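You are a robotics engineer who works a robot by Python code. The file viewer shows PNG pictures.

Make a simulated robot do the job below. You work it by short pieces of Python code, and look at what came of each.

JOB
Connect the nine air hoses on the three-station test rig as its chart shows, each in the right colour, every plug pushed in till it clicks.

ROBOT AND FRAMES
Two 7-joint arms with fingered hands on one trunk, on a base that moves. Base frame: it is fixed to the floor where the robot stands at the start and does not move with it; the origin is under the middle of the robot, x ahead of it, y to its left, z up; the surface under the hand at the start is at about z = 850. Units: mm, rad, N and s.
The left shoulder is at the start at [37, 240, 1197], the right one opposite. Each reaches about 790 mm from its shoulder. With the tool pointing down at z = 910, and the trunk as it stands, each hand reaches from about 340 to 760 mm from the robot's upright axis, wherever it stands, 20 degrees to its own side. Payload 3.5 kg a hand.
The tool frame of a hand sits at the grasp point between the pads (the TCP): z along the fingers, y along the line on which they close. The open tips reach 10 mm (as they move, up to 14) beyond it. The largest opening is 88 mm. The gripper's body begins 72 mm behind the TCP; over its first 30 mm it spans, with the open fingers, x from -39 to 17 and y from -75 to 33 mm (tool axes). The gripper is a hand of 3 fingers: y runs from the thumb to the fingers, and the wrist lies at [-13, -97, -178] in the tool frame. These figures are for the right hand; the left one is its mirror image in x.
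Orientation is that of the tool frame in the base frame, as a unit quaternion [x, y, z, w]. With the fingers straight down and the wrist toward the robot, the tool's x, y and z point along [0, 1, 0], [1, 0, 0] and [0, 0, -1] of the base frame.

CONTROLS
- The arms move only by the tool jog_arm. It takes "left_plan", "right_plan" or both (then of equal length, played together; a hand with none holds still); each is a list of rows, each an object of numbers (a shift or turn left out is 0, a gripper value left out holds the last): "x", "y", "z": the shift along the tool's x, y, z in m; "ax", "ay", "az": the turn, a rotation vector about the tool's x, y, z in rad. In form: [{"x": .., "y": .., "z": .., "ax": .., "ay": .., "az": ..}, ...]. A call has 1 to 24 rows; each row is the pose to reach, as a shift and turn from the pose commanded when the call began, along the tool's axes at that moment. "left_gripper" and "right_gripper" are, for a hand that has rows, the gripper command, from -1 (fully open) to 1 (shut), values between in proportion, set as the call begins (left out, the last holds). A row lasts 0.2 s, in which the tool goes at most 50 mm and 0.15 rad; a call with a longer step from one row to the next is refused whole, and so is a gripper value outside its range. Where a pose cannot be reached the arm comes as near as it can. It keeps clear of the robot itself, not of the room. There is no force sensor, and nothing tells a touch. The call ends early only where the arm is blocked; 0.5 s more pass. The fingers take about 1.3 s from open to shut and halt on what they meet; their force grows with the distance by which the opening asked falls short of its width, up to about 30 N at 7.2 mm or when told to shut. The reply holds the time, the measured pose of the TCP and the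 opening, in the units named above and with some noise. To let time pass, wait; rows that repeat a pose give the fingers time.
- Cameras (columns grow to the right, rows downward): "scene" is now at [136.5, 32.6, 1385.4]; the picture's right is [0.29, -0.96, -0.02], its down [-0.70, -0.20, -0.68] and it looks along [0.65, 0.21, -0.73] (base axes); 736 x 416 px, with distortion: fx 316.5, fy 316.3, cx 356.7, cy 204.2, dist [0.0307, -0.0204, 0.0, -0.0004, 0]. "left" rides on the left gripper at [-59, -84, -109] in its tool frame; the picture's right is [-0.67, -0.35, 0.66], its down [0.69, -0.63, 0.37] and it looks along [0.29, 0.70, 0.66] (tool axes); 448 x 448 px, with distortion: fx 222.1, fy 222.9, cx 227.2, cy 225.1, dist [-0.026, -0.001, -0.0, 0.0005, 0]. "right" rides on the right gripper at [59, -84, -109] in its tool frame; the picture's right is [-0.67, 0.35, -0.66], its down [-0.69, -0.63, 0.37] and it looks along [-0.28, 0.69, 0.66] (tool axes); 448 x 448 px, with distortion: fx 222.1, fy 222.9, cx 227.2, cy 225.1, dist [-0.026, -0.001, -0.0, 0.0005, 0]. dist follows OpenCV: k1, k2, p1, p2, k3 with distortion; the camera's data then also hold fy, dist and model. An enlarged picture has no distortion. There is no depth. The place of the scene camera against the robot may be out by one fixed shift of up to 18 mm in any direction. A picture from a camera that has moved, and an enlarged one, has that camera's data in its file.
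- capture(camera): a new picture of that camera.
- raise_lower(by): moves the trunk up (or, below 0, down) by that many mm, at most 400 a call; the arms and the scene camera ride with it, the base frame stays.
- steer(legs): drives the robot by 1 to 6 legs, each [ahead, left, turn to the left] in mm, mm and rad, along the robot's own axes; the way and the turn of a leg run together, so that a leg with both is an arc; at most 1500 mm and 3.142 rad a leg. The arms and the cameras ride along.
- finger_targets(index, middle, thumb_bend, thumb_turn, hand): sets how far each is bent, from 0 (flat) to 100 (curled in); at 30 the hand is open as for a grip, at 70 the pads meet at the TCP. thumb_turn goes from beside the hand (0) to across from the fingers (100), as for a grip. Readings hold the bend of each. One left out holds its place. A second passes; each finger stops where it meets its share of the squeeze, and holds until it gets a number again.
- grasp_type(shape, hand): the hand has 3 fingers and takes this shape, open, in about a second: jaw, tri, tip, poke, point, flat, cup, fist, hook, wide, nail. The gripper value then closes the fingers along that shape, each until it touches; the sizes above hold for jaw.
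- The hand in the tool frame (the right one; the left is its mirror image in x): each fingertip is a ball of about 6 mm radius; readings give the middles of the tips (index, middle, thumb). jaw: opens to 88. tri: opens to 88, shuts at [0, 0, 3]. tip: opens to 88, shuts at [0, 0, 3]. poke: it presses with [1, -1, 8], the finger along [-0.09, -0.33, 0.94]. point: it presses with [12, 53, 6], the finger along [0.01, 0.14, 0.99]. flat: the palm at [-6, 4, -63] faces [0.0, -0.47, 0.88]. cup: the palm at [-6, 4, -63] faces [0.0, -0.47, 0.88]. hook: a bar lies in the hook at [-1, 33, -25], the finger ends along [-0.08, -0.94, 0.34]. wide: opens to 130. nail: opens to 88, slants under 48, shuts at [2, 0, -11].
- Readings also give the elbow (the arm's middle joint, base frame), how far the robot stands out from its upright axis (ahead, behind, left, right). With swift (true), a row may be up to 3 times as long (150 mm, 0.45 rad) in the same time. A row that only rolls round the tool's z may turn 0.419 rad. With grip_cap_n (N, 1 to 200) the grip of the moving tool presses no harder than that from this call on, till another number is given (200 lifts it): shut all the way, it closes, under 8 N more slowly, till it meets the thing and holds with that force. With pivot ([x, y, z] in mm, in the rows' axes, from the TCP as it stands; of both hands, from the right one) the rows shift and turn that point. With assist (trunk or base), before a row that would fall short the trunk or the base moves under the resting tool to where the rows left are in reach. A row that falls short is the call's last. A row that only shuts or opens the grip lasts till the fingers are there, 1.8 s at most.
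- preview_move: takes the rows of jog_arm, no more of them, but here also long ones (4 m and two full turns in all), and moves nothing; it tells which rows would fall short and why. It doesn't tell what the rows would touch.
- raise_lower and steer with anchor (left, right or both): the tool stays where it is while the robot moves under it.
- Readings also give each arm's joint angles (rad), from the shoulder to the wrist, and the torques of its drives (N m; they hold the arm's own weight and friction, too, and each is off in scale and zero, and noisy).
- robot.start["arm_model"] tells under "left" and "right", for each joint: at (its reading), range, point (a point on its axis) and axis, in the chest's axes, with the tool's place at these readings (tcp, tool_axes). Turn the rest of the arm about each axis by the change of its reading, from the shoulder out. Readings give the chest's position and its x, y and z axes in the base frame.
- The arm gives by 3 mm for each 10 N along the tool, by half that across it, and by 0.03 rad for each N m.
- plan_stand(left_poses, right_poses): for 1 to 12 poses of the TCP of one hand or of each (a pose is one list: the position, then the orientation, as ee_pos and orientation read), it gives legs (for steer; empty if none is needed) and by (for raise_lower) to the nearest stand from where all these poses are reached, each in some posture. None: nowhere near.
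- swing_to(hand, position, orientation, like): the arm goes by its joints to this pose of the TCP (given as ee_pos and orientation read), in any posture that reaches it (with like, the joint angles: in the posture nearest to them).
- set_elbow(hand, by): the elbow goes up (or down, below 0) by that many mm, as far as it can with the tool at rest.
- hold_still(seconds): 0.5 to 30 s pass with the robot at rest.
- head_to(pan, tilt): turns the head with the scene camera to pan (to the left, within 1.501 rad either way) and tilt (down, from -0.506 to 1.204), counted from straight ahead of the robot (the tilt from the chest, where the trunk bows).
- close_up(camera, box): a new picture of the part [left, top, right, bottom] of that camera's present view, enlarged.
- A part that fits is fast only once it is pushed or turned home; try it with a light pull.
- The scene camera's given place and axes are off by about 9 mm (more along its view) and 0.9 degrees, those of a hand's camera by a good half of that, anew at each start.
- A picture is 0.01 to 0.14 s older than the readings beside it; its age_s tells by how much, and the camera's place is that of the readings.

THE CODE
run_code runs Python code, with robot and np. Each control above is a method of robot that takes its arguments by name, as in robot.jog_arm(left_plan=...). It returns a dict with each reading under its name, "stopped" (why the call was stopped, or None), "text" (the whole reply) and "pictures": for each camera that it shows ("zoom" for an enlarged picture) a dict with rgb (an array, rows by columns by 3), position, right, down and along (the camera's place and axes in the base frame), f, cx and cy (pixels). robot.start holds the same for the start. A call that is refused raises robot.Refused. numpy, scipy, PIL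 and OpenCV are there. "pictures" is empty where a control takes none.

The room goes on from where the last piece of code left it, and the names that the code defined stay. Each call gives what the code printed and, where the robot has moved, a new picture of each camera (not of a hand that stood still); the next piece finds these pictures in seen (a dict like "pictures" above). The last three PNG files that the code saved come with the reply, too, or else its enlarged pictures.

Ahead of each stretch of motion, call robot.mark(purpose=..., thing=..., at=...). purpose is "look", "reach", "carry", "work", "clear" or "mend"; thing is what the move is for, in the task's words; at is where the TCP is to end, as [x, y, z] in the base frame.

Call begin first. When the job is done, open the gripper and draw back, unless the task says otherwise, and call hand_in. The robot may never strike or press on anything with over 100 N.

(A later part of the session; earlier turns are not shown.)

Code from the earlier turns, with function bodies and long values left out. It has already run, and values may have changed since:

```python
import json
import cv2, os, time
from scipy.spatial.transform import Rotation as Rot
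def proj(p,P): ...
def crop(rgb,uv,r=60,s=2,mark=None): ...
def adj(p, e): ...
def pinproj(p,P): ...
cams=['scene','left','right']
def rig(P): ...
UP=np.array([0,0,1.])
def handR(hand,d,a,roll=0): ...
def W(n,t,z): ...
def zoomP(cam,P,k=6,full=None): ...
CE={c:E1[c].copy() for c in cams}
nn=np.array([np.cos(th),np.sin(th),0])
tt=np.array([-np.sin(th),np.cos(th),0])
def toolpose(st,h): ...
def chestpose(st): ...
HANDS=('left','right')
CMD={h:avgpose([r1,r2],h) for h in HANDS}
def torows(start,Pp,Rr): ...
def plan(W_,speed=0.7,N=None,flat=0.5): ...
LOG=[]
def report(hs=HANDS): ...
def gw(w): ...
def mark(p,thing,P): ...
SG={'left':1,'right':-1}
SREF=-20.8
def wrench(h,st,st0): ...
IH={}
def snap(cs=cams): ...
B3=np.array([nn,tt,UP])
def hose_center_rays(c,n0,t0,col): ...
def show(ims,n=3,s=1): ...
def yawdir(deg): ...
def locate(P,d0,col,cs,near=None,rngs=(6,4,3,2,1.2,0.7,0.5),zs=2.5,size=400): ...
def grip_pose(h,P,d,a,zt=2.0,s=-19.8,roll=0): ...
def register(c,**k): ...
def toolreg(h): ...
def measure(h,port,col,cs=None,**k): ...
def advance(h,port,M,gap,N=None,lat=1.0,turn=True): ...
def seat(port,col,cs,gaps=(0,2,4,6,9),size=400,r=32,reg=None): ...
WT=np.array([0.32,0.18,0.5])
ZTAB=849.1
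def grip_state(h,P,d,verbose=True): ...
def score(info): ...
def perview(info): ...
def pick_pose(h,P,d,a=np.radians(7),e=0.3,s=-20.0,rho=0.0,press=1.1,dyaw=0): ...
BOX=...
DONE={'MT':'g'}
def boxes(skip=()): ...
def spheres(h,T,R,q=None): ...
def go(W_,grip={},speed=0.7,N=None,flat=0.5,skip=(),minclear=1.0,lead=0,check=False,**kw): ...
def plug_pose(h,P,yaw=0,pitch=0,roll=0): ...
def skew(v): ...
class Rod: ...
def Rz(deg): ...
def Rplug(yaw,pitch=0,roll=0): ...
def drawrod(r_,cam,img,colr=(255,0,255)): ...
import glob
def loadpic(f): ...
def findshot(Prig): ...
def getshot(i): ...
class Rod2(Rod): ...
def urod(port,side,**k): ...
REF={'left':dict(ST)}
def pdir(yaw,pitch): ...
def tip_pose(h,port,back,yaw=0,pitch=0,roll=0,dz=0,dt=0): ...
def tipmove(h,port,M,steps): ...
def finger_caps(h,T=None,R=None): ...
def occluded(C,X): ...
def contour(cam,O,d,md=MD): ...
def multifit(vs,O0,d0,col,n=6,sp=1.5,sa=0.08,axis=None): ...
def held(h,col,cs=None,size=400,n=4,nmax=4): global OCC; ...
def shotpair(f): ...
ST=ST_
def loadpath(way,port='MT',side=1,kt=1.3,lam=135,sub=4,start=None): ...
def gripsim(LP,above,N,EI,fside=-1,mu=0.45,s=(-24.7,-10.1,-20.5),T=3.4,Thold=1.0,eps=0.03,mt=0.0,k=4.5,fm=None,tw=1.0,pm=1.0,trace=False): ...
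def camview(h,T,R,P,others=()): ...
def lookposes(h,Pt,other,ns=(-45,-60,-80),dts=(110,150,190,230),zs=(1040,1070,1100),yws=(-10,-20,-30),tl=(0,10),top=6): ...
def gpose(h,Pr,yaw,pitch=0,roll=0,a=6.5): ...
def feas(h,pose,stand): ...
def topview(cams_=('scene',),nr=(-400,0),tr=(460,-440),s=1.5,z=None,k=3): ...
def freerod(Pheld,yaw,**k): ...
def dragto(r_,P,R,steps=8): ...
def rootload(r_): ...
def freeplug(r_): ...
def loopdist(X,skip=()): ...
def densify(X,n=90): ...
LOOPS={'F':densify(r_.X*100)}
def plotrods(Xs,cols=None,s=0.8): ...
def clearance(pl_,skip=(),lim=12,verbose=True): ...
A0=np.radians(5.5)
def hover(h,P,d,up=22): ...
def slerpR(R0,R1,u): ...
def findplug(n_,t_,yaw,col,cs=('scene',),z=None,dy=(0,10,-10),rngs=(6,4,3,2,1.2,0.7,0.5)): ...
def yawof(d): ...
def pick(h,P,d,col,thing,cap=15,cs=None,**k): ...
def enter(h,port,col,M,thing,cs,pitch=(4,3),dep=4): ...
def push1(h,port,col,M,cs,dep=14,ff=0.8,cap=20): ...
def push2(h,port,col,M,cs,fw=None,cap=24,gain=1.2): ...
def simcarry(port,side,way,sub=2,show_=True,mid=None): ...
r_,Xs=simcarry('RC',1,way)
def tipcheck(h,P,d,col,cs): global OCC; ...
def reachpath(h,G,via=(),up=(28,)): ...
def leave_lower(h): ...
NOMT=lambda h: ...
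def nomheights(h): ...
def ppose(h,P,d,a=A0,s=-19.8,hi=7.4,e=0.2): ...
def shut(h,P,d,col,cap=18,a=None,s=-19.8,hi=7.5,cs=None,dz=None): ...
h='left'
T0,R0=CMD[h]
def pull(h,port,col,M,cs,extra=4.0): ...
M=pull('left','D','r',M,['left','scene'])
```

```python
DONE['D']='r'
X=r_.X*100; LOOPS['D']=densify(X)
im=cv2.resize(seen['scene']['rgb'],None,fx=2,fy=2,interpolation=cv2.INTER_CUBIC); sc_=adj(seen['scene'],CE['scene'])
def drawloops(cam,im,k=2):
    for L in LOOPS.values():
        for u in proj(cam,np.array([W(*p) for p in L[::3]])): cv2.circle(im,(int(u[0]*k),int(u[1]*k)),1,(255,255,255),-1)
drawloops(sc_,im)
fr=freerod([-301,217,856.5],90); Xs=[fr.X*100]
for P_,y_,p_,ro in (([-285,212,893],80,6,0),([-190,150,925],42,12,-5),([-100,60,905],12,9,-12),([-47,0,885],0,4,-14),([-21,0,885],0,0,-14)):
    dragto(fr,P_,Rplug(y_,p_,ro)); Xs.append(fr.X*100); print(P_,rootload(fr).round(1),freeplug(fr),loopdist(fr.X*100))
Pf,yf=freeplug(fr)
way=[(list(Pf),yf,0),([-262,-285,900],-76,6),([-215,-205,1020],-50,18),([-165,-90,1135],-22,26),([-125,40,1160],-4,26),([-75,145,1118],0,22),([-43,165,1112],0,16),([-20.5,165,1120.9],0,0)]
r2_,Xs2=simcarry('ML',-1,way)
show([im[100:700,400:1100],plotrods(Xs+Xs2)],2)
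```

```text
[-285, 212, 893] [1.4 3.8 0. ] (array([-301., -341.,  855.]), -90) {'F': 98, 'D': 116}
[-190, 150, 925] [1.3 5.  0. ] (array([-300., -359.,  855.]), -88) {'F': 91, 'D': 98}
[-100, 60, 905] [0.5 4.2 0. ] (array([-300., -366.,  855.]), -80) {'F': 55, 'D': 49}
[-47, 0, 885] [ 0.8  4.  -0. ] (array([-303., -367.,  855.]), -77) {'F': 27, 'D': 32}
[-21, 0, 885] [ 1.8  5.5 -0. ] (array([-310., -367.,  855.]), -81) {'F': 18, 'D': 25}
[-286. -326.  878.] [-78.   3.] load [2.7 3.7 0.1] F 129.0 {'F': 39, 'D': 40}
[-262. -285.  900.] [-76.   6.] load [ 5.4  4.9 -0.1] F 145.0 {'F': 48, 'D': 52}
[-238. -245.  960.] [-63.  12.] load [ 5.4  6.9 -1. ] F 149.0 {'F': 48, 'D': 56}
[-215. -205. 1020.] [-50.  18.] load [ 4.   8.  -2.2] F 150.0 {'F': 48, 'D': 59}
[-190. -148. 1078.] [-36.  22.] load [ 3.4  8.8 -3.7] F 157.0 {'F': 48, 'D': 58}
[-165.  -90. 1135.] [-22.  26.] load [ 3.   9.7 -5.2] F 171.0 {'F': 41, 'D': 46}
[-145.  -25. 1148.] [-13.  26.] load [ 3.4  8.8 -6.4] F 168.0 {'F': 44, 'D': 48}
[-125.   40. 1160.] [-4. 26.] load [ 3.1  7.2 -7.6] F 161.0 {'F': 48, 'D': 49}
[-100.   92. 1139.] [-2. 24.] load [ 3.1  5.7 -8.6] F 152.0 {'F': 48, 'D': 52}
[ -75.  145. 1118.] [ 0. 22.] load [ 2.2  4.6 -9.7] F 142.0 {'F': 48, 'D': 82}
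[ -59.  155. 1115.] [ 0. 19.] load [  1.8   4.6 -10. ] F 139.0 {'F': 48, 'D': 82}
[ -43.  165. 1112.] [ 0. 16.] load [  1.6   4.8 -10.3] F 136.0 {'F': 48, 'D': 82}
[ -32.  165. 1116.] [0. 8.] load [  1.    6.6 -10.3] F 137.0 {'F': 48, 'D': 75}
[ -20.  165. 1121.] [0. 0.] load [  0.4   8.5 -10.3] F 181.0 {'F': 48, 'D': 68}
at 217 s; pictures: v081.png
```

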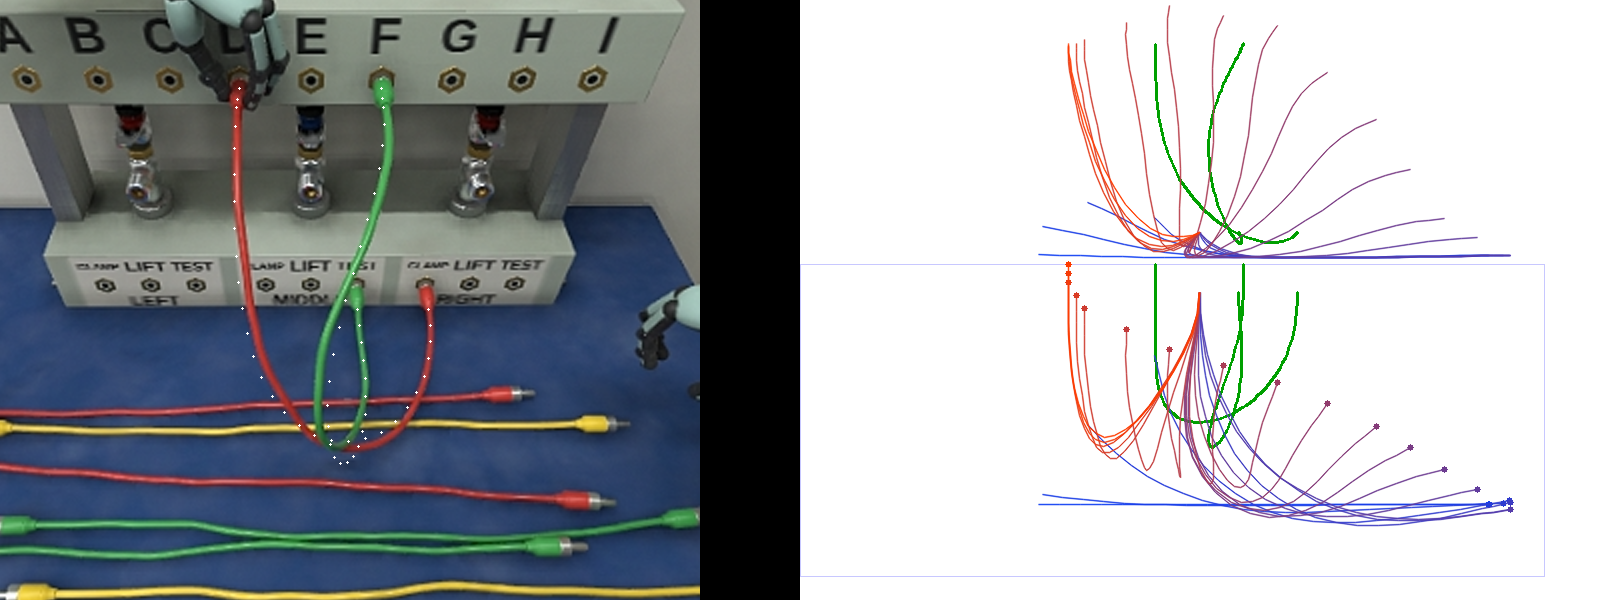

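```python
def basepose(st):
    x,y,a=st['robot x, y, heading']; return np.array([x,y,0.]),Rot.from_euler('z',a).as_matrix()
def ride(st0,st1):
    for h in HANDS:
        T0,R0=toolpose(st0,h); T1,R1=toolpose(st1,h); b0,B0=basepose(st0); b1,B1=basepose(st1); Q=B1@B0.T
        Tn=b1+Q@(CMD[h][0]-b0); Tn[2]+=st1['chest position'][2]-st0['chest position'][2]
        CMD[h]=(Tn,Q@CMD[h][1])
def move_stand(dn=0,dt=0,dz=0,order='zs'):
    global ST
    for o in order:
        st0=ST
        if o=='z' and dz: ST=robot.raise_lower(by=dz)
        elif o=='s' and (dn or dt):
            v=basepose(ST)[1].T@(nn*dn+tt*dt); ST=robot.steer(legs=[[float(v[0]),float(v[1]),0.0]])
        else: continue
        LOG.append({k:v for k,v in ST.items() if k!='pictures'})
        if ST['stopped']: print('STOPPED',ST['stopped'],ST['text'][:300])
        ride(st0,ST)
    snap(); report(); print('base',rig(basepose(ST)[0])[:2].round(1),'heading',round(np.degrees(ST['robot x, y, heading'][2]-np.arctan2(nn[1],nn[0])),2),'chest',rig(np.array(ST['chest position'])).round(1),ST['trunk travel left (down, up)'])
def leave_upper(h):
    T0,R0=CMD[h]; return [(T0+UP*24-nn*8,R0)]
print(rig(basepose(ST)[0]))
h='left'; T0,R0=CMD[h]; R1=handR(h,yawdir(25),A0)
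w=leave_upper(h)+[(W(-85,100,1150),slerpR(R0,R1,0.5)),(W(-135,150,1075),R1)]
mark('clear','red hose plug in port D',w[-1][0])
go({h:w},grip={h:gw(26)},lead=2,skip=('D',),speed=0.7)
mark('reach','yellow hose plug for MIDDLE LIFT',W(-300,217,860))
move_stand(dn=26,dt=70,dz=80)
for c in cams: register(c,nmax=6,verbose=True)
g_=seat('D','r',['scene']); show(g_[3],1)
```

```text
[-592.93    2.59    0.  ]
   clearance: [(10.8, ('left', 'thumbbase', 'beam'), 1)]
left at [-134.5  150.4 1076.6] off [0.5 0.4 1.6] [ 0.1 -0.2 -0.5] w 27.4 q [ 1.07  1.13 -0.66  2.03  1.94 -1.45  0.31] elbow [-339.  465. 1170.]
left at [-106.7  225.6 1154.3] off [-1.1  6.5  2.4] [-0.2  0.  -0. ] w 27.4 q [ 1.15  1.17 -0.85  1.96  1.95 -1.31  0.23] elbow [-325.  535. 1281.]
right at [-142.  -214.2 1045.2] off [-2.3  6.8  3.3] [-0.3  0.3 -0.4] w 25.4 q [ 0.71  1.52 -0.85  2.16  1.42 -0.92  0.56] elbow [-437. -455. 1281.]
base [-563.6   70.7] heading -0.33 chest [-582.4   76.1 1275.5] [-351.0, 103.0]
   reg scene [('B', 54, (-0.7, 0.3)), ('C', 54, (-0.7, 0.3)), ('D', 40, (-0.7, 0.2)), ('E', 54, (-0.5, 0.2)), ('F', 39, (-0.5, 0.1)), ('G', 54, (-0.5, 0.2))] e [-0.4   0.14 -0.4 ] [-0.01 -0.02 -0.03] res 0.07
   reg left [('D', 38, (1.6, -0.3)), ('E', 49, (1.9, -0.0)), ('F', 34, (2.1, -0.2)), ('G', 50, (2.5, 0.0)), ('H', 48, (2.7, 0.2)), ('I', 49, (3.1, 0.2))] e [-0.3  -1.13 -0.1 ] [0.02 0.01 0.08] res 0.11
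   reg right [('E', 47, (-1.8, -0.8)), ('F', 28, (-1.7, -1.1)), ('G', 36, (-1.7, -1.1)), ('H', 37, (-1.6, -0.9)), ('LC', 43, (-2.0, 0.2)), ('LL', 41, (-1.9, 0.1))] e [ 0.26 -1.64 -0.89] [-0.04  0.01 -0.11] res 0.27
SEAT D gap 1.08 side [ 0.12 -0.08] yaw,pitch [-0.8 -0. ] inl [63]
at 224 s; pictures: scene, right, left, v082.png
```

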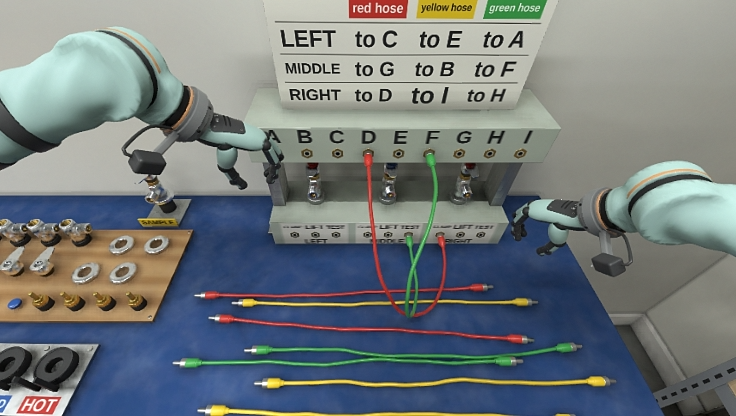

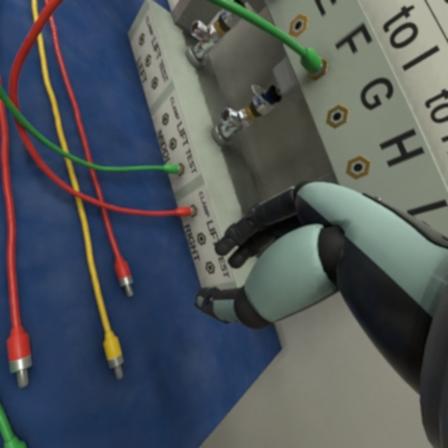

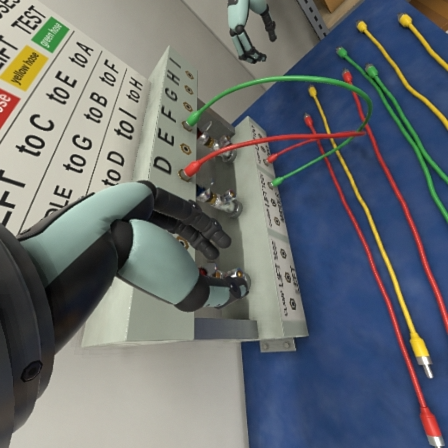

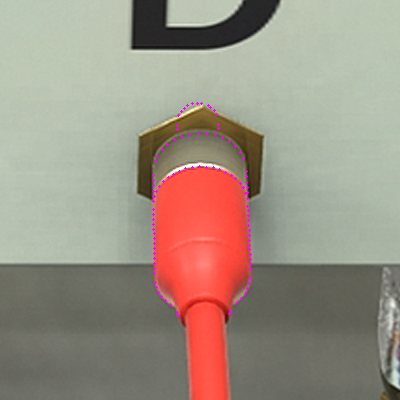

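```python
def resync(offs=None):
    for h in HANDS:
        T,R=toolpose(ST,h); CMD[h]=(T-(offs[h] if offs else 0),slerpR(CMD[h][1],R,0.4))
def ride(st0,st1):
    for h in HANDS:
        T0,R0=toolpose(st0,h); T1,R1=toolpose(st1,h); Q=basepose(st1)[1]@basepose(st0)[1].T
        CMD[h]=(T1-(T0-CMD[h][0]),Q@CMD[h][1])
resync({'left':np.array([0.5,0.4,1.6])@B3,'right':np.array([-1.6,-1.4,0])@B3})
SDEF=-19.0
def ppose(h,P,d,a=A0,s=None,hi=7.5,e=0.2):
    s=SDEF if s is None else s
    R=handR(h,d,a,0); tp=NOMT(h)@R.T; T=P+d*(s-SREF)+UP*e-WT@tp
    hs=(T+tp)[:,2]-ZTAB; lack=(np.array([hi,hi,hi+1.5])-hs).max()
    return T+UP*max(0,lack),R
PL,dL,ims=findplug(-301,218,90,'y',('scene',))
h='left'; G=ppose(h,PL,yawdir(yawof(dL)),a=np.radians(5)); print(rig(G[0]))
R0=CMD[h][1]; RRw=handR('right',yawdir(-75),A0)
WL=reachpath(h,G,via=[(W(-205,228,1010),slerpR(R0,G[1],0.6))],up=(30,))
WR=[(W(-190,-290,1000),slerpR(CMD['right'][1],RRw,0.6)),(W(-240,-350,950),RRw)]
mark('reach','yellow hose plug for MIDDLE LIFT',G[0])
go({h:WL,'right':WR},speed=0.7)
PL,dL,L,side,ims=tipcheck(h,PL,dL,'y',[h,'scene']); print(nomheights(h))
show(ims,2)
```

```text
plug at [-301.56  216.75  856.58] yaw 90.0 pitch 0.0 inl [122] / 134
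[-300.81  218.24  860.74]
left at [-300.5  214.4  862. ] off [ 0.3 -3.8  1.3] [ 0.  -0.2 -0.2] w 27.4 q [ 0.24  0.74 -1.18  2.3   0.42 -1.92  1.93] elbow [-470.  493. 1044.]
right at [-244.2 -355.   950.4] off [-4.2 -5.   0.4] [ 0.4 -0.  -0.4] w 25.4 q [ 0.07  1.82 -0.79  2.16  0.51 -0.4   1.22] elbow [-524. -467. 1332.]
plug at [-301.65  216.78  856.8 ] yaw 90.7 pitch 0.9 inl [41, 21] / 95
   in tool [ 1.4 -1.6  5.7] [ 1.   -0.02  0.07] | s [-27.6 -13.9 -22.2] side [ 20.8  20.5 -17.9] above [2.4 3.  3.3] e=3.0 heights [10.2 11.  10.9]
[ 8.8  10.69 10.56]
at 229 s; pictures: scene, right, left, v083.png
```

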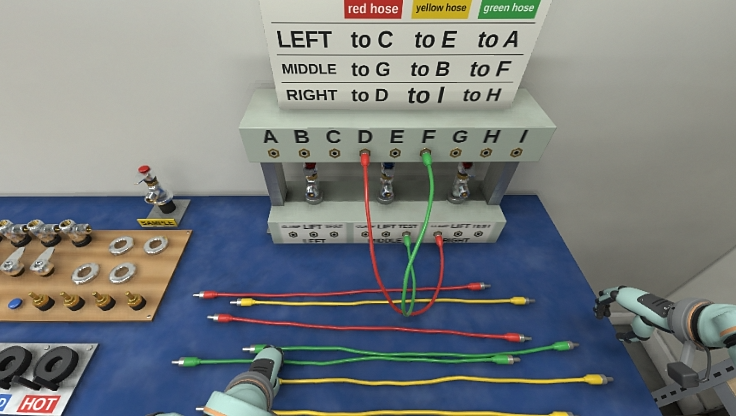

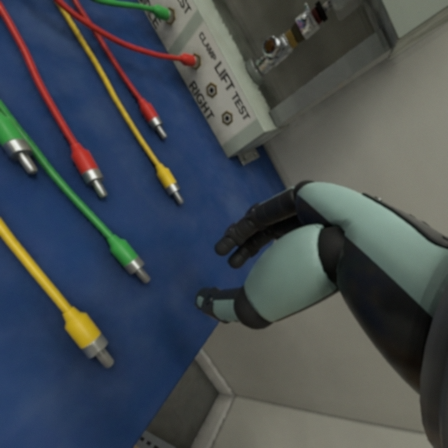

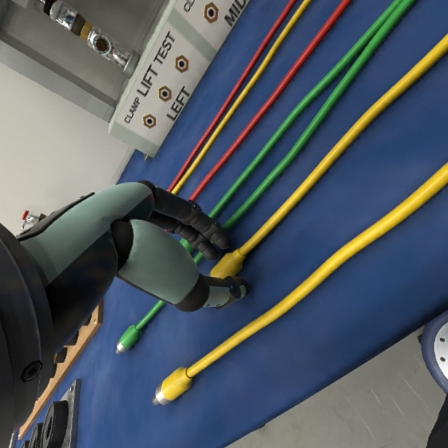

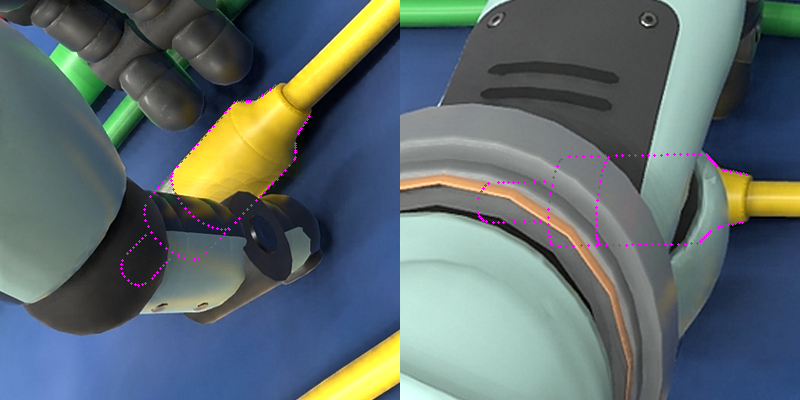

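```python
for h in HANDS: CMD[h]=(CMD[h][0]-tt*4.0,CMD[h][1])
O,d,ims=shut('left',PL,dL,'y',cap=16,s=SDEF,dz=-1.7)
show(ims,2)
```

```text
correct along 3.4 side 0.0 dz -1.7
left at [-299.9  219.1  860.5] off [1.  1.5 1.5] [ 0.2 -0.3 -0.1] w 14.3 q [ 0.24  0.75 -1.18  2.3   0.42 -1.92  1.94] elbow [-471.  496. 1047.]
   fit 71.1 of 105; next other pose [(62.8, array([ 1. ,  0.3, -0.9]))]
left holds at [-301.18  216.85  856.35] yaw 90.9 pitch 1.9 inl {'left': 42, 'scene': 38} w 14.3
   in tool [-2.9 -1.4  4.6] [ 1.   -0.01  0.06] | s [-22.7  -9.  -18. ] side [ 11.8  13.5 -12.3] above [0.2 1.7 3.6] e=2.1 heights [ 7.4  9.4 10.8]
   tips [[-4.8, 10.4, 4.3], [9.0, 12.0, 3.6], [0.0, -13.7, 1.2]] [7.3 9.2 9.1]
at 229 s; pictures: scene, left, v084.png
```

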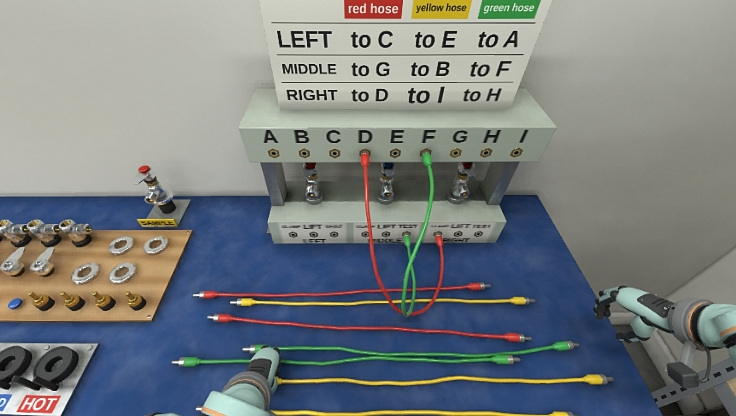

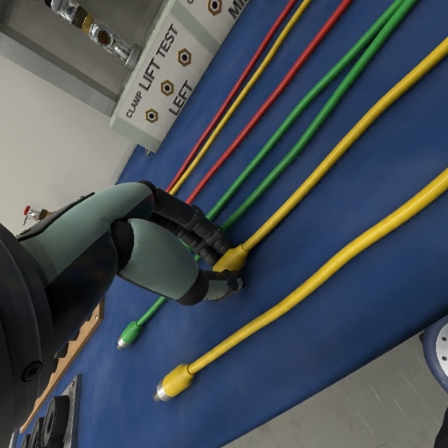

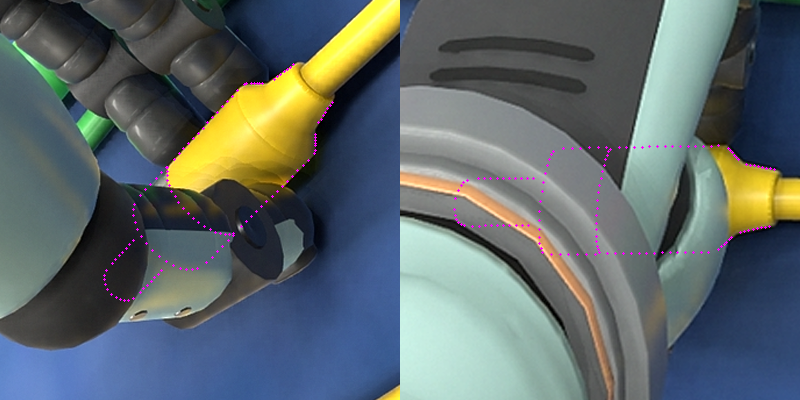

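```python
def reread():
    global ST
    r=robot.capture(camera='scene')
    if 'left_width' in r: ST={**ST,**{k:v for k,v in r.items() if k!='pictures'}}
    snap()
reread(); print(ST['clock'],ST['left_width'],ST['left_fingertips'],nomheights('left'))
O,d,ims=held('left','y',['left','scene'],n=4); show(ims,2)
```

```text
229.5 14.3 [[-4.8, 10.4, 4.3], [9.0, 12.0, 3.6], [0.0, -13.7, 1.2]] [7.3  9.23 9.05]
   fit 69.1 of 105; next other pose [(63.0, array([ 1.6,  0.4, -1.7]))]
left holds at [-301.52  216.62  856.7 ] yaw 91.8 pitch 2.6 inl {'left': 41, 'scene': 35} w 14.3
   in tool [-3.1 -1.8  4.2] [ 1.   -0.02  0.04] | s [-22.7  -9.  -17.6] side [ 12.1  14.  -11.9] above [-0.2  1.1  3.2] e=1.7 heights [ 7.4  9.4 10.8]
at 229 s; pictures: v085.png
```

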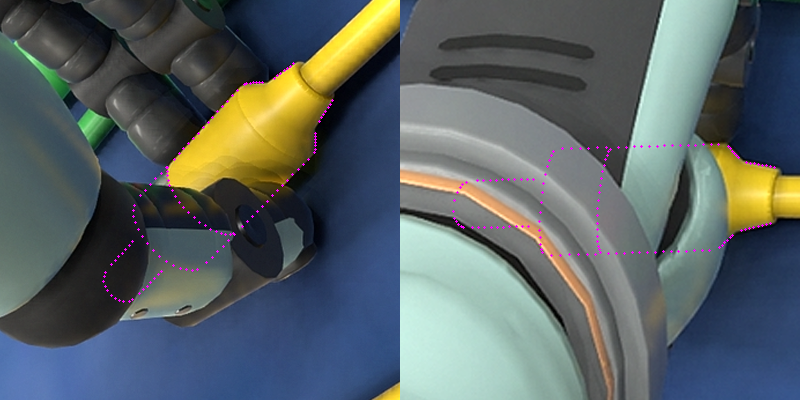

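```python
h='left'
IH[h]=(np.array([-3,-1.5,4.3]),np.array([0.998,0,0.055]))
wp=[plug_pose(h,W(-283,213,892),82,6),plug_pose(h,W(-180,172,922),44,12,5),plug_pose(h,W(-98,72,903),12,9,12),tip_pose(h,'ML',9,0,5,14)]
pl_=plan({h:wp+[tip_pose(h,'ML',-21,0,0,14)]},0.8); print(clearance(pl_,('ML',)))
print(robot.preview_move(left_plan=torows(CMD[h],*pl_[h]))['text'][:700])
c_,C_=chestpose(ST); print(rig(c_),np.degrees(np.arcsin(-C_[2,0])))
for hh,(T,R) in ((h,tip_pose(h,'ML',-21,0,0,14)),('right',(W(-15,165,1124),handR('right',nn,A0))),('right',(W(-303,-367,860),handR('right',yawdir(-80),A0)))):
    print([round(np.linalg.norm(C_.T@(T+R@[13*SG[hh],-97,-178]-(c_+UP*dz-nn*dz*0.22))-[39.5,239*SG[hh],1.4])) for dz in (0,-30,-60,-80)])
```

```text
clearance: [(-9.7, ('left', 'wrist', 'valve0'), 20), (-2.9, ('left', 'tip', 'base'), 20), (-0.9, ('left', 'pip', 'base'), 20), (1.1, ('left', 'thumbbase', 'base'), 20), (5.0, ('left', 'thumbip', 'base'), 20), (8.4, ('left', 'wrist', 'beam'), 20)]
-9.723459284605383
left hand would fall short: row 20 (row 20: joint 3 at its end (1 is at the shoulder); short by 5.0 mm and 0.017 rad; the last pose is in reach with the trunk moved by -100.0 mm; with assist the robot looks for a place from which the rows are in reach)
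left fingertips at the last pose, as now bent (base frame): [[617.0, 241.0, 890.0], [630.0, 246.0, 892.0], [611.0, 265.0, 887.0]]
[-587.21   70.34 1276.3 ] 1.7535245807825903
[613, 596, 580, 570]
[581, 577, 575, 574]
[351, 329, 308, 295]
at 229 s; pictures: scene
```

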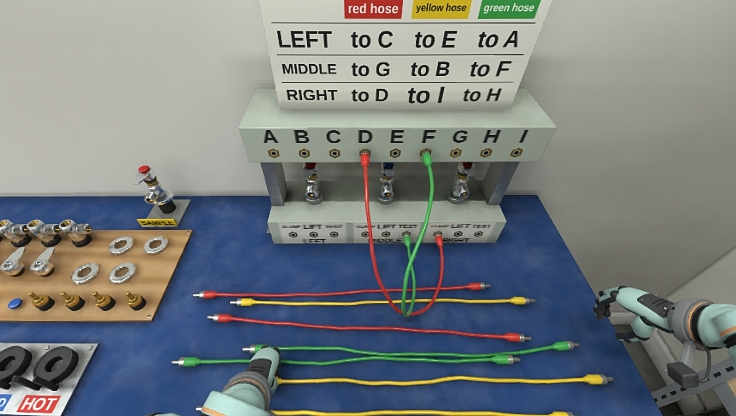

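```python
Pv=W(55,170,1020)
prev=[f for f in sorted(glob.glob('pics/*_left.json'),key=lambda f:int(os.path.basename(f).split('_')[0]))]
views=[adj(zoomP('scene',Pv,k=4),CE['scene'])]
for Pc in ((-121,29,1207),(-163,265,957)):
    f=min(prev,key=lambda f:np.linalg.norm(rig(np.array(json.load(open(f))['position']))-Pc)); views.append(adj(loadpic(f),CE['left'])); print(f,rig(views[-1]['position']))
f=min(prev,key=lambda f:np.linalg.norm(rig(np.array(json.load(open(f))['position']))-(-205,335,1050))); views.append(adj(loadpic(f),CE['left'])); print(f,rig(views[-1]['position']))
ims=[]
for v,Pv_ in zip(views,(Pv,W(55,0,1020),W(55,0,1020),Pv)):
    pj=(lambda X:pinproj(v,X)) if v is views[0] else (lambda X:proj(v,X))
    c=pj(Pv_); sc=v['f']/((Pv_-v['position'])@v['along']); r=105*sc; s_=300/r; im=crop(v['rgb'],c,r,s_).copy(); t0=rig(Pv_)[1]
    for n_,colr in ((20,(255,0,255)),(40,(255,255,0)),(60,(0,255,255))):
        for z_ in range(940,1101,20):
            u=(pj(W(n_,t0,z_))-c+r)*s_; cv2.circle(im,(int(u[0]),int(u[1])),2,colr,-1)
            if n_==20: cv2.putText(im,str(z_),(int(u[0])+4,int(u[1])+4),0,0.35,colr,1)
    ims.append(im*1.4)
show(ims,2)
```

```text
pics/1490_left.json [-126.83   38.81 1208.08]
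pics/1453_left.json [-170.77  272.86  957.41]
pics/1853_left.json [-216.59  292.16 1054.3 ]
at 229 s; pictures: v086.png
```

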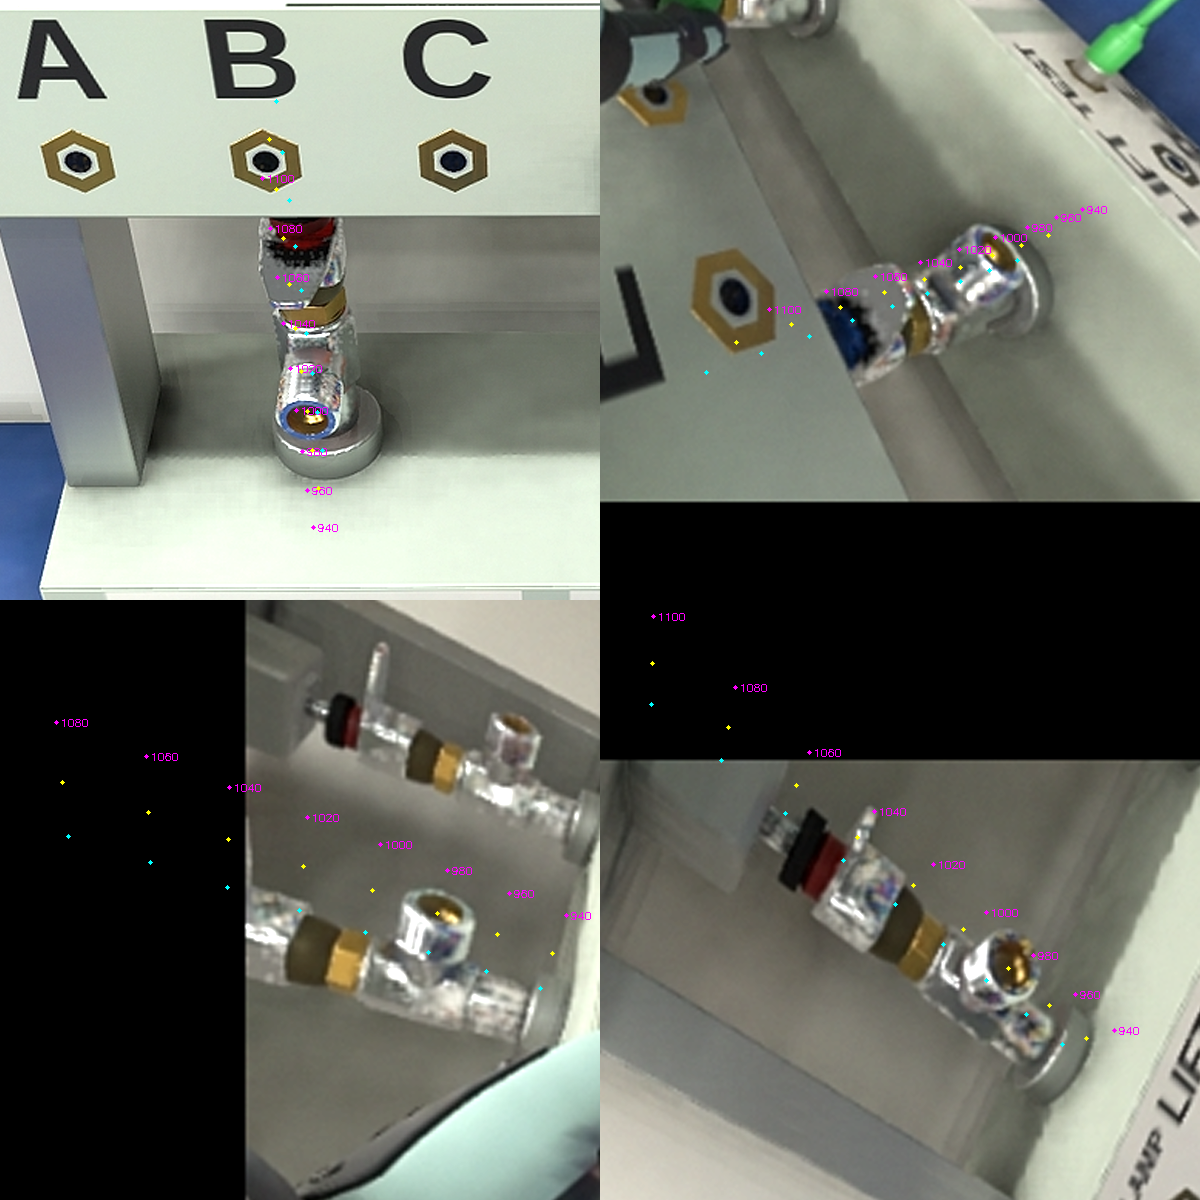

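```python
for i,t0 in enumerate((170,0,-170)):
    BOX['valve%d'%i]=([56,t0-22,925],[90,t0+22,1101]); BOX['lever%d'%i]=([30,t0-13,1035],[60,t0+13,1047]); BOX['spout%d'%i]=([37,t0-11,968],[60,t0+11,992])
h='left'
print(clearance(plan({h:[tip_pose(h,'ML',-18,2,3.5,12)]},N=2),('ML',)))
wp=[plug_pose(h,W(-283,213,895),82,7),plug_pose(h,W(-195,178,945),48,15,4),plug_pose(h,W(-125,125,968),27,16,8)]
mark('carry','yellow hose plug to MIDDLE LIFT',tip_pose(h,'ML',9,0,6,12)[0])
go({h:wp},speed=0.8,lead=1,grip={h:1},grip_cap_n=16)
move_stand(dz=-65)
wp=[plug_pose(h,W(-88,55,895),10,9,11),tip_pose(h,'ML',10,1,6,12)]
if ST[h+'_width']>4:
    go({h:wp},speed=0.8)
    M=measure(h,'ML','y',[h,'scene'],n=8); print(ST[h+'_fingertips'])
    show(M['ims'],len(M['ims']))
```

```text
clearance: [(-0.2, ('left', 'tip', 'base'), 2), (1.2, ('left', 'pip', 'base'), 2), (7.6, ('left', 'thumbbase', 'base'), 2), (9.0, ('left', 'wrist', 'lever0'), 2), (9.7, ('left', 'thumbip', 'base'), 2), (10.8, ('left', 'wrist', 'beam'), 2)]
-0.21334030894504252
left at [-125.8  125.6  976.8] off [-2.4  0.7  3.6] [ 0.2 -0.1  0.2] w 8.7 q [ 0.98  0.87 -1.27  2.04  0.77 -0.93  0.67] elbow [-303.  485. 1184.]
left at [-123.6  127.4  911.7] off [-2.4  0.7  3.6] [ 0.3 -0.1 -0.3] w 8.5 q [ 0.86  0.84 -1.08  2.09  0.83 -1.06  0.55] elbow [-312.  488. 1077.]
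right at [-242.9 -353.1  884.4] off [-4.2 -1.   0.1] [ 0.2  0.2 -0.3] w 25.4 q [-0.19  1.87 -0.53  2.19  0.35 -0.38  1.39] elbow [-511. -461. 1279.]
base [-563.7   70.3] heading -0.33 chest [-571.4   71.9 1209.9] [-286.0, 168.0]
left at [-43.5  -1.  887.2] off [-0.4  0.1  1.1] [ 0.1 -0.2 -0.1] w 8.5 q [ 1.18  0.43 -1.2   1.21  1.92 -0.76 -0.72] elbow [-240.  349. 1098.]
   fit 98.8 of 123; next other pose [(70.2, array([-0.6,  2.7,  2. ]))]
left holds at [-45.27  -0.78 882.14] yaw -1.6 pitch 7.5 inl {'left': 46, 'scene': 57} w 8.5
   in tool [-1.9 -2.5  4.5] [1.   0.05 0.04] | s [-22.8  -8.7 -18. ] side [11.6 11.7 -9. ] above [0.5 2.5 2.8] e=2.0 heights [35.6 39.3 34.4]
   ML tip [-10.08  -1.79   1.87] collar [-24.65  -1.38  -0.04] | tcp off [-1.14 -1.14  1.17]
[[-4.4, 9.0, 3.9], [9.8, 9.8, 2.5], [1.5, -11.3, 1.8]]
at 236 s; pictures: scene, right, left, v087.png
```

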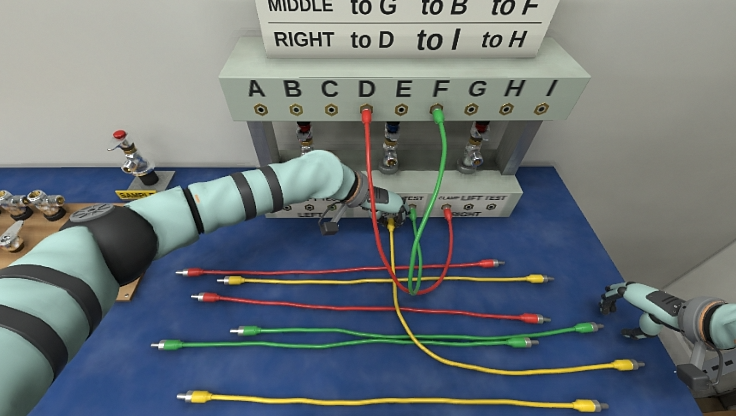

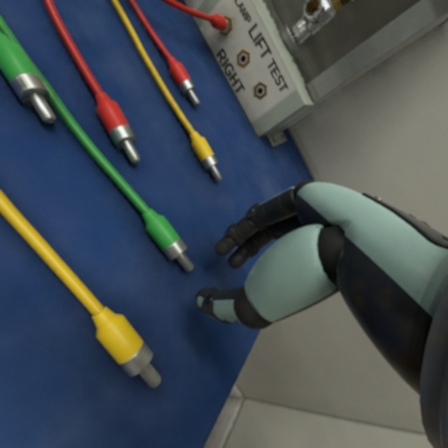

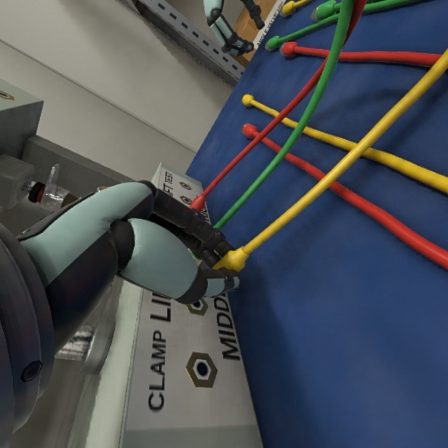

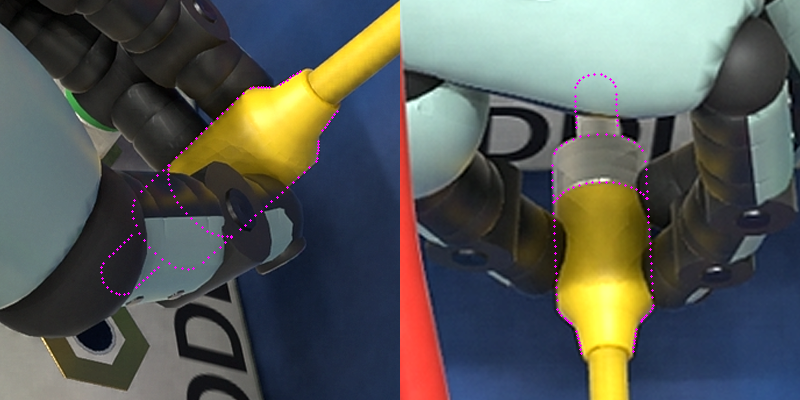

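```python
M=enter('left','ML','y',M,'yellow hose plug into MIDDLE LIFT',['left','scene'],pitch=(5.5,4.5))
show(M['ims'],len(M['ims']))
```

```text
left at [-32.   -0.5 888.1] off [-3.2 -0.3  2.1] [0.1 0.  0. ] w 8.5 q [ 1.19  0.39 -1.17  1.11  2.   -0.83 -0.74] elbow [-235.  340. 1098.]
   fit 96.6 of 125; next other pose []
left holds at [-33.54  -0.69 883.1 ] yaw 1.0 pitch 4.3 inl {'left': 44, 'scene': 62} w 8.5
   in tool [-2.4 -2.6  4.4] [1.   0.03 0.04] | s [-22.7  -8.3 -17.8] side [11.1 12.  -9.1] above [2.  2.4 3.3] e=2.7 heights [38.  39.7 35.5]
   ML tip [ 1.85 -0.06  0.85] collar [-12.81  -0.32  -0.24] | tcp off [-2.71 -1.91  2.17]
   force [ 0.1  0.4 -0.5]
at 237 s; pictures: scene, left, v088.png
```

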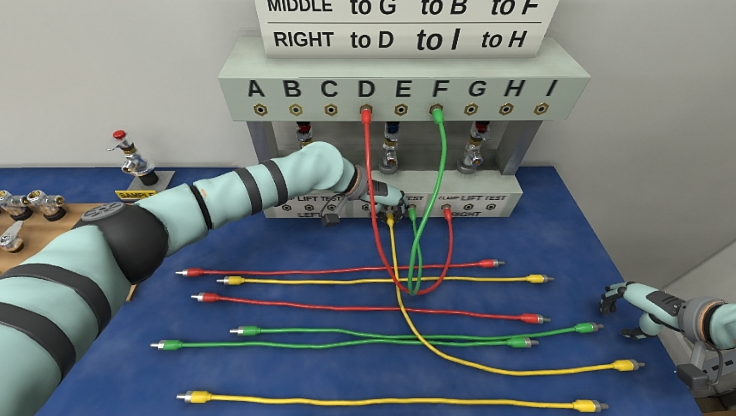

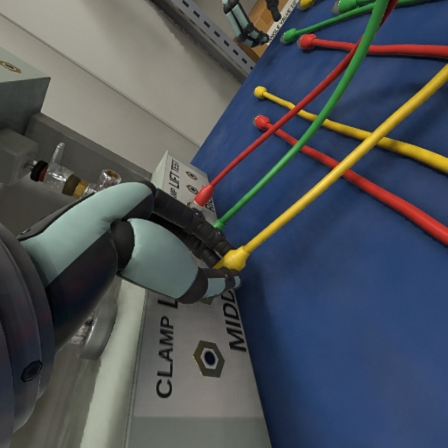

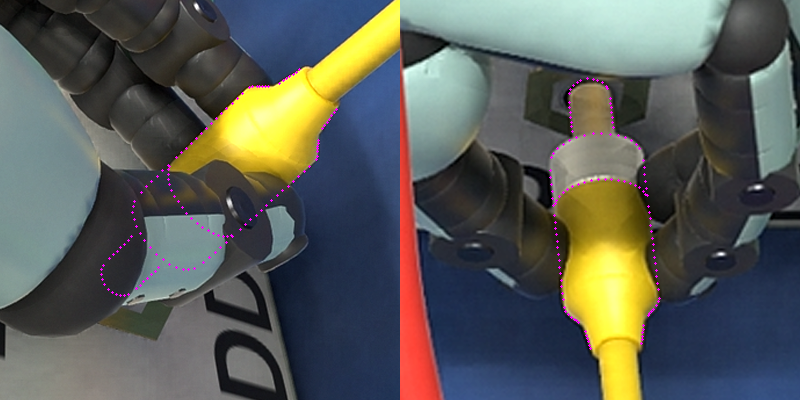

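```python
def pushhome(h,port,col,M,cs,pitch=0,yaw=0,dep=21,ff=2.8,fz=-1.3,cap=22,minclear=-7):
    w=tipmove(h,port,M,[(7,yaw,pitch+0.7),(14,yaw,pitch),(dep,yaw,pitch)])
    w=[(T+(tt*SG[h]*ff+UP*fz)*k,R) for (T,R),k in zip(w,(0.1,0.55,1))]
    go({h:w},N=6,flat=0.7,skip=(port,),minclear=minclear,grip={h:1},grip_cap_n=cap)
    M=measure(h,port,col,cs,n=4); Wr=wrench(h,ST,REF[h]); M['F']=Wr[0]; print('   force',Wr[0].round(1),Wr[1].round(2)); return M
M=pushhome('left','ML','y',M,['left','scene'],pitch=2.5,yaw=0.5,dep=20.5,ff=2.4,cap=21)
show(M['ims'],len(M['ims']))
```

```text
clearance: [(-5.8, ('left', 'pip', 'base'), 6), (-5.1, ('left', 'tip', 'base'), 6), (-2.6, ('left', 'wrist', 'lever0'), 6), (0.5, ('left', 'thumbbase', 'base'), 6), (4.7, ('left', 'thumbip', 'base'), 6), (9.5, ('left', 'wrist', 'beam'), 6)]
left at [-17.    0.1 889.2] off [-6.8 -2.4  4.3] [ 0.1 -0.1 -0.7] w 8.4 q [ 1.2   0.32 -1.1   0.93  2.11 -0.95 -0.85] elbow [-235.  319. 1100.]
   fit 93.4 of 119; next other pose [(69.1, array([-0.9,  4.8,  3.4]))]
left holds at [-21.62  -0.6  884.47] yaw 1.8 pitch 1.7 inl {'left': 45, 'scene': 60} w 8.4
   in tool [-4.4 -1.3  4.3] [ 1.   -0.01  0.04] | s [-19.3  -6.8 -17.7] side [11.5 11.2 -9.6] above [1.4 2.4 2.2] e=2.0 heights [39.1 40.5 35.7]
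   ML tip [13.84  0.48  0.64] collar [-0.84  0.03  0.19] | tcp off [-7.43 -3.38  4.36]
   force [-11.9  -3.1   1.1] [-0.16 -0.03 -0.03]
at 239 s; pictures: scene, left, v089.png
```

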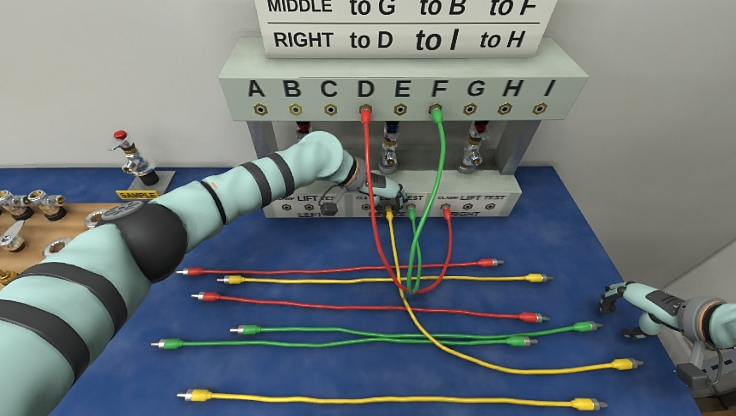

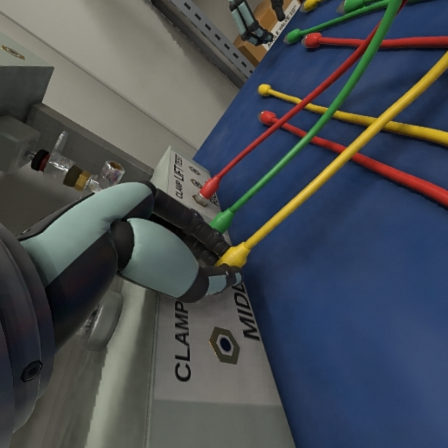

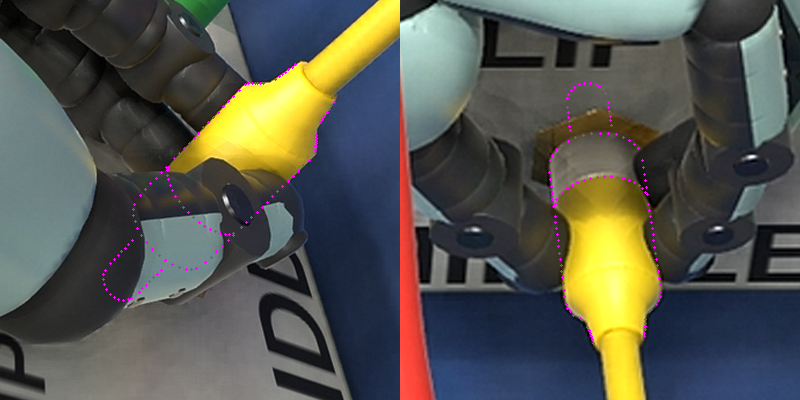

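```python
def nudge(h,port,col,cs,fw=3,dt=0,dz=0):
    T0,R0=CMD[h]
    go({h:[(T0+nn*fw+tt*dt+UP*dz,R0)]},N=2,flat=0.5,minclear=-11,skip=(port,))
    M=measure(h,port,col,cs,n=4); Wr=wrench(h,ST,REF[h]); M['F']=Wr[0]; print('   force',Wr[0].round(1),Wr[1].round(2)); return M
M=nudge('left','ML','y',['left','scene'],3,0.3,0)
show(M['ims'],len(M['ims']))
```

```text
clearance: [(-7.9, ('left', 'pip', 'base'), 2), (-6.0, ('left', 'tip', 'base'), 1), (-5.4, ('left', 'wrist', 'lever0'), 2), (-2.1, ('left', 'thumbbase', 'base'), 2), (1.7, ('left', 'thumbip', 'base'), 2), (8.8, ('left', 'wrist', 'beam'), 2)]
left at [-17.   -1.5 888.6] off [-9.9 -4.2  3.7] [ 0.1 -0.1 -0.7] w 8.9 q [ 1.2   0.31 -1.1   0.91  2.12 -0.96 -0.86] elbow [-236.  314. 1100.]
   fit 93.1 of 118; next other pose []
left holds at [-20.59  -0.48 884.57] yaw 1.5 pitch 1.1 inl {'left': 46, 'scene': 54} w 8.9
   in tool [-4.6 -1.5  4. ] [ 1.   -0.    0.06] | s [-18.9  -6.6 -17.6] side [10.4 11.4 -9.4] above [0.7 2.3 1.9] e=1.6 heights [38.3 40.3 35.5]
   ML tip [14.89  0.42  0.38] collar [0.2  0.05 0.09] | tcp off [-9.19 -3.82  4.18]
   force [-16.1  -1.6   0.7] [-0.18 -0.13  0.05]
at 240 s; pictures: scene, v090.png
```

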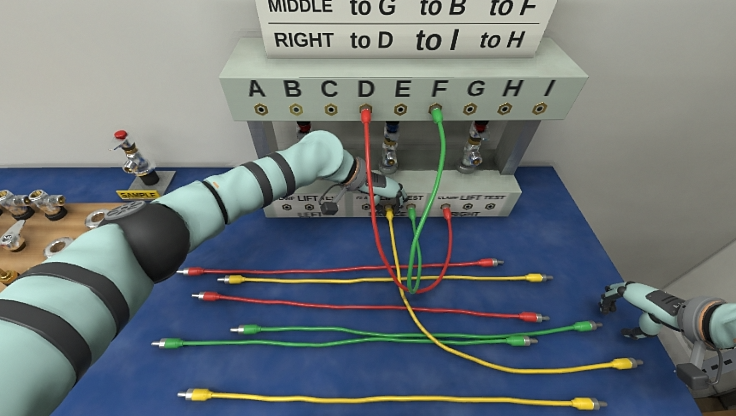

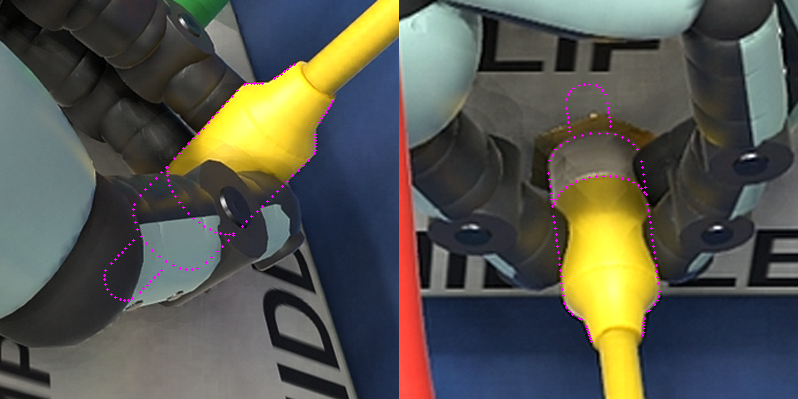

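```python
def pull(h,port,col,M,cs,extra=4.0):
    T0,R0=CMD[h]; off=B3@(toolpose(ST,h)[0]-T0)
    back=float(np.clip(-off[0]+2.5+extra,8,16)); lat=tt*off[1]*0.6+UP*off[2]*0.4
    go({h:[(T0-nn*back+lat,R0)]},N=2,flat=0.5,minclear=-9,skip=(port,))
    M=measure(h,port,col,cs,n=4); M['F']=wrench(h,ST,REF[h])[0]; print('   force',M['F'].round(1)); return M
M=pull('left','ML','y',M,['left','scene'])
show(M['ims'],len(M['ims'])); show([topview()],1)
```

```text
clearance: [(-0.8, ('left', 'pip', 'base'), 1), (-0.1, ('left', 'tip', 'base'), 1), (2.4, ('left', 'wrist', 'lever0'), 1), (5.3, ('left', 'thumbbase', 'base'), 1), (9.7, ('left', 'thumbip', 'base'), 1), (10.2, ('left', 'wrist', 'beam'), 1)]
left at [-21.4   0.1 888.8] off [ 1.7 -0.1  2.4] [ 0.2 -0.3  0.2] w 8.5 q [ 1.19  0.36 -1.13  1.02  2.05 -0.9  -0.78] elbow [-236.  326. 1097.]
   fit 96.6 of 121; next other pose [(65.8, array([-0.5,  2.8,  1.9]))]
left holds at [-20.84   0.8  884.36] yaw -1.1 pitch 1.9 inl {'left': 49, 'scene': 60} w 8.5
   in tool [ 0.2 -1.7  4.4] [1.   0.06 0.06] | s [-22.1 -10.3 -17.6] side [11.  12.4 -9.6] above [1.2 2.1 2.6] e=2.1 heights [38.6 40.1 36. ]
   ML tip [14.63  0.13  0.64] collar [-0.06  0.4   0.15] | tcp off [ 1.81 -0.28  2.61]
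   force [11.9 -0.1 -0.4]
at 240 s; pictures: scene, right, left, v091.png, v092.png
```

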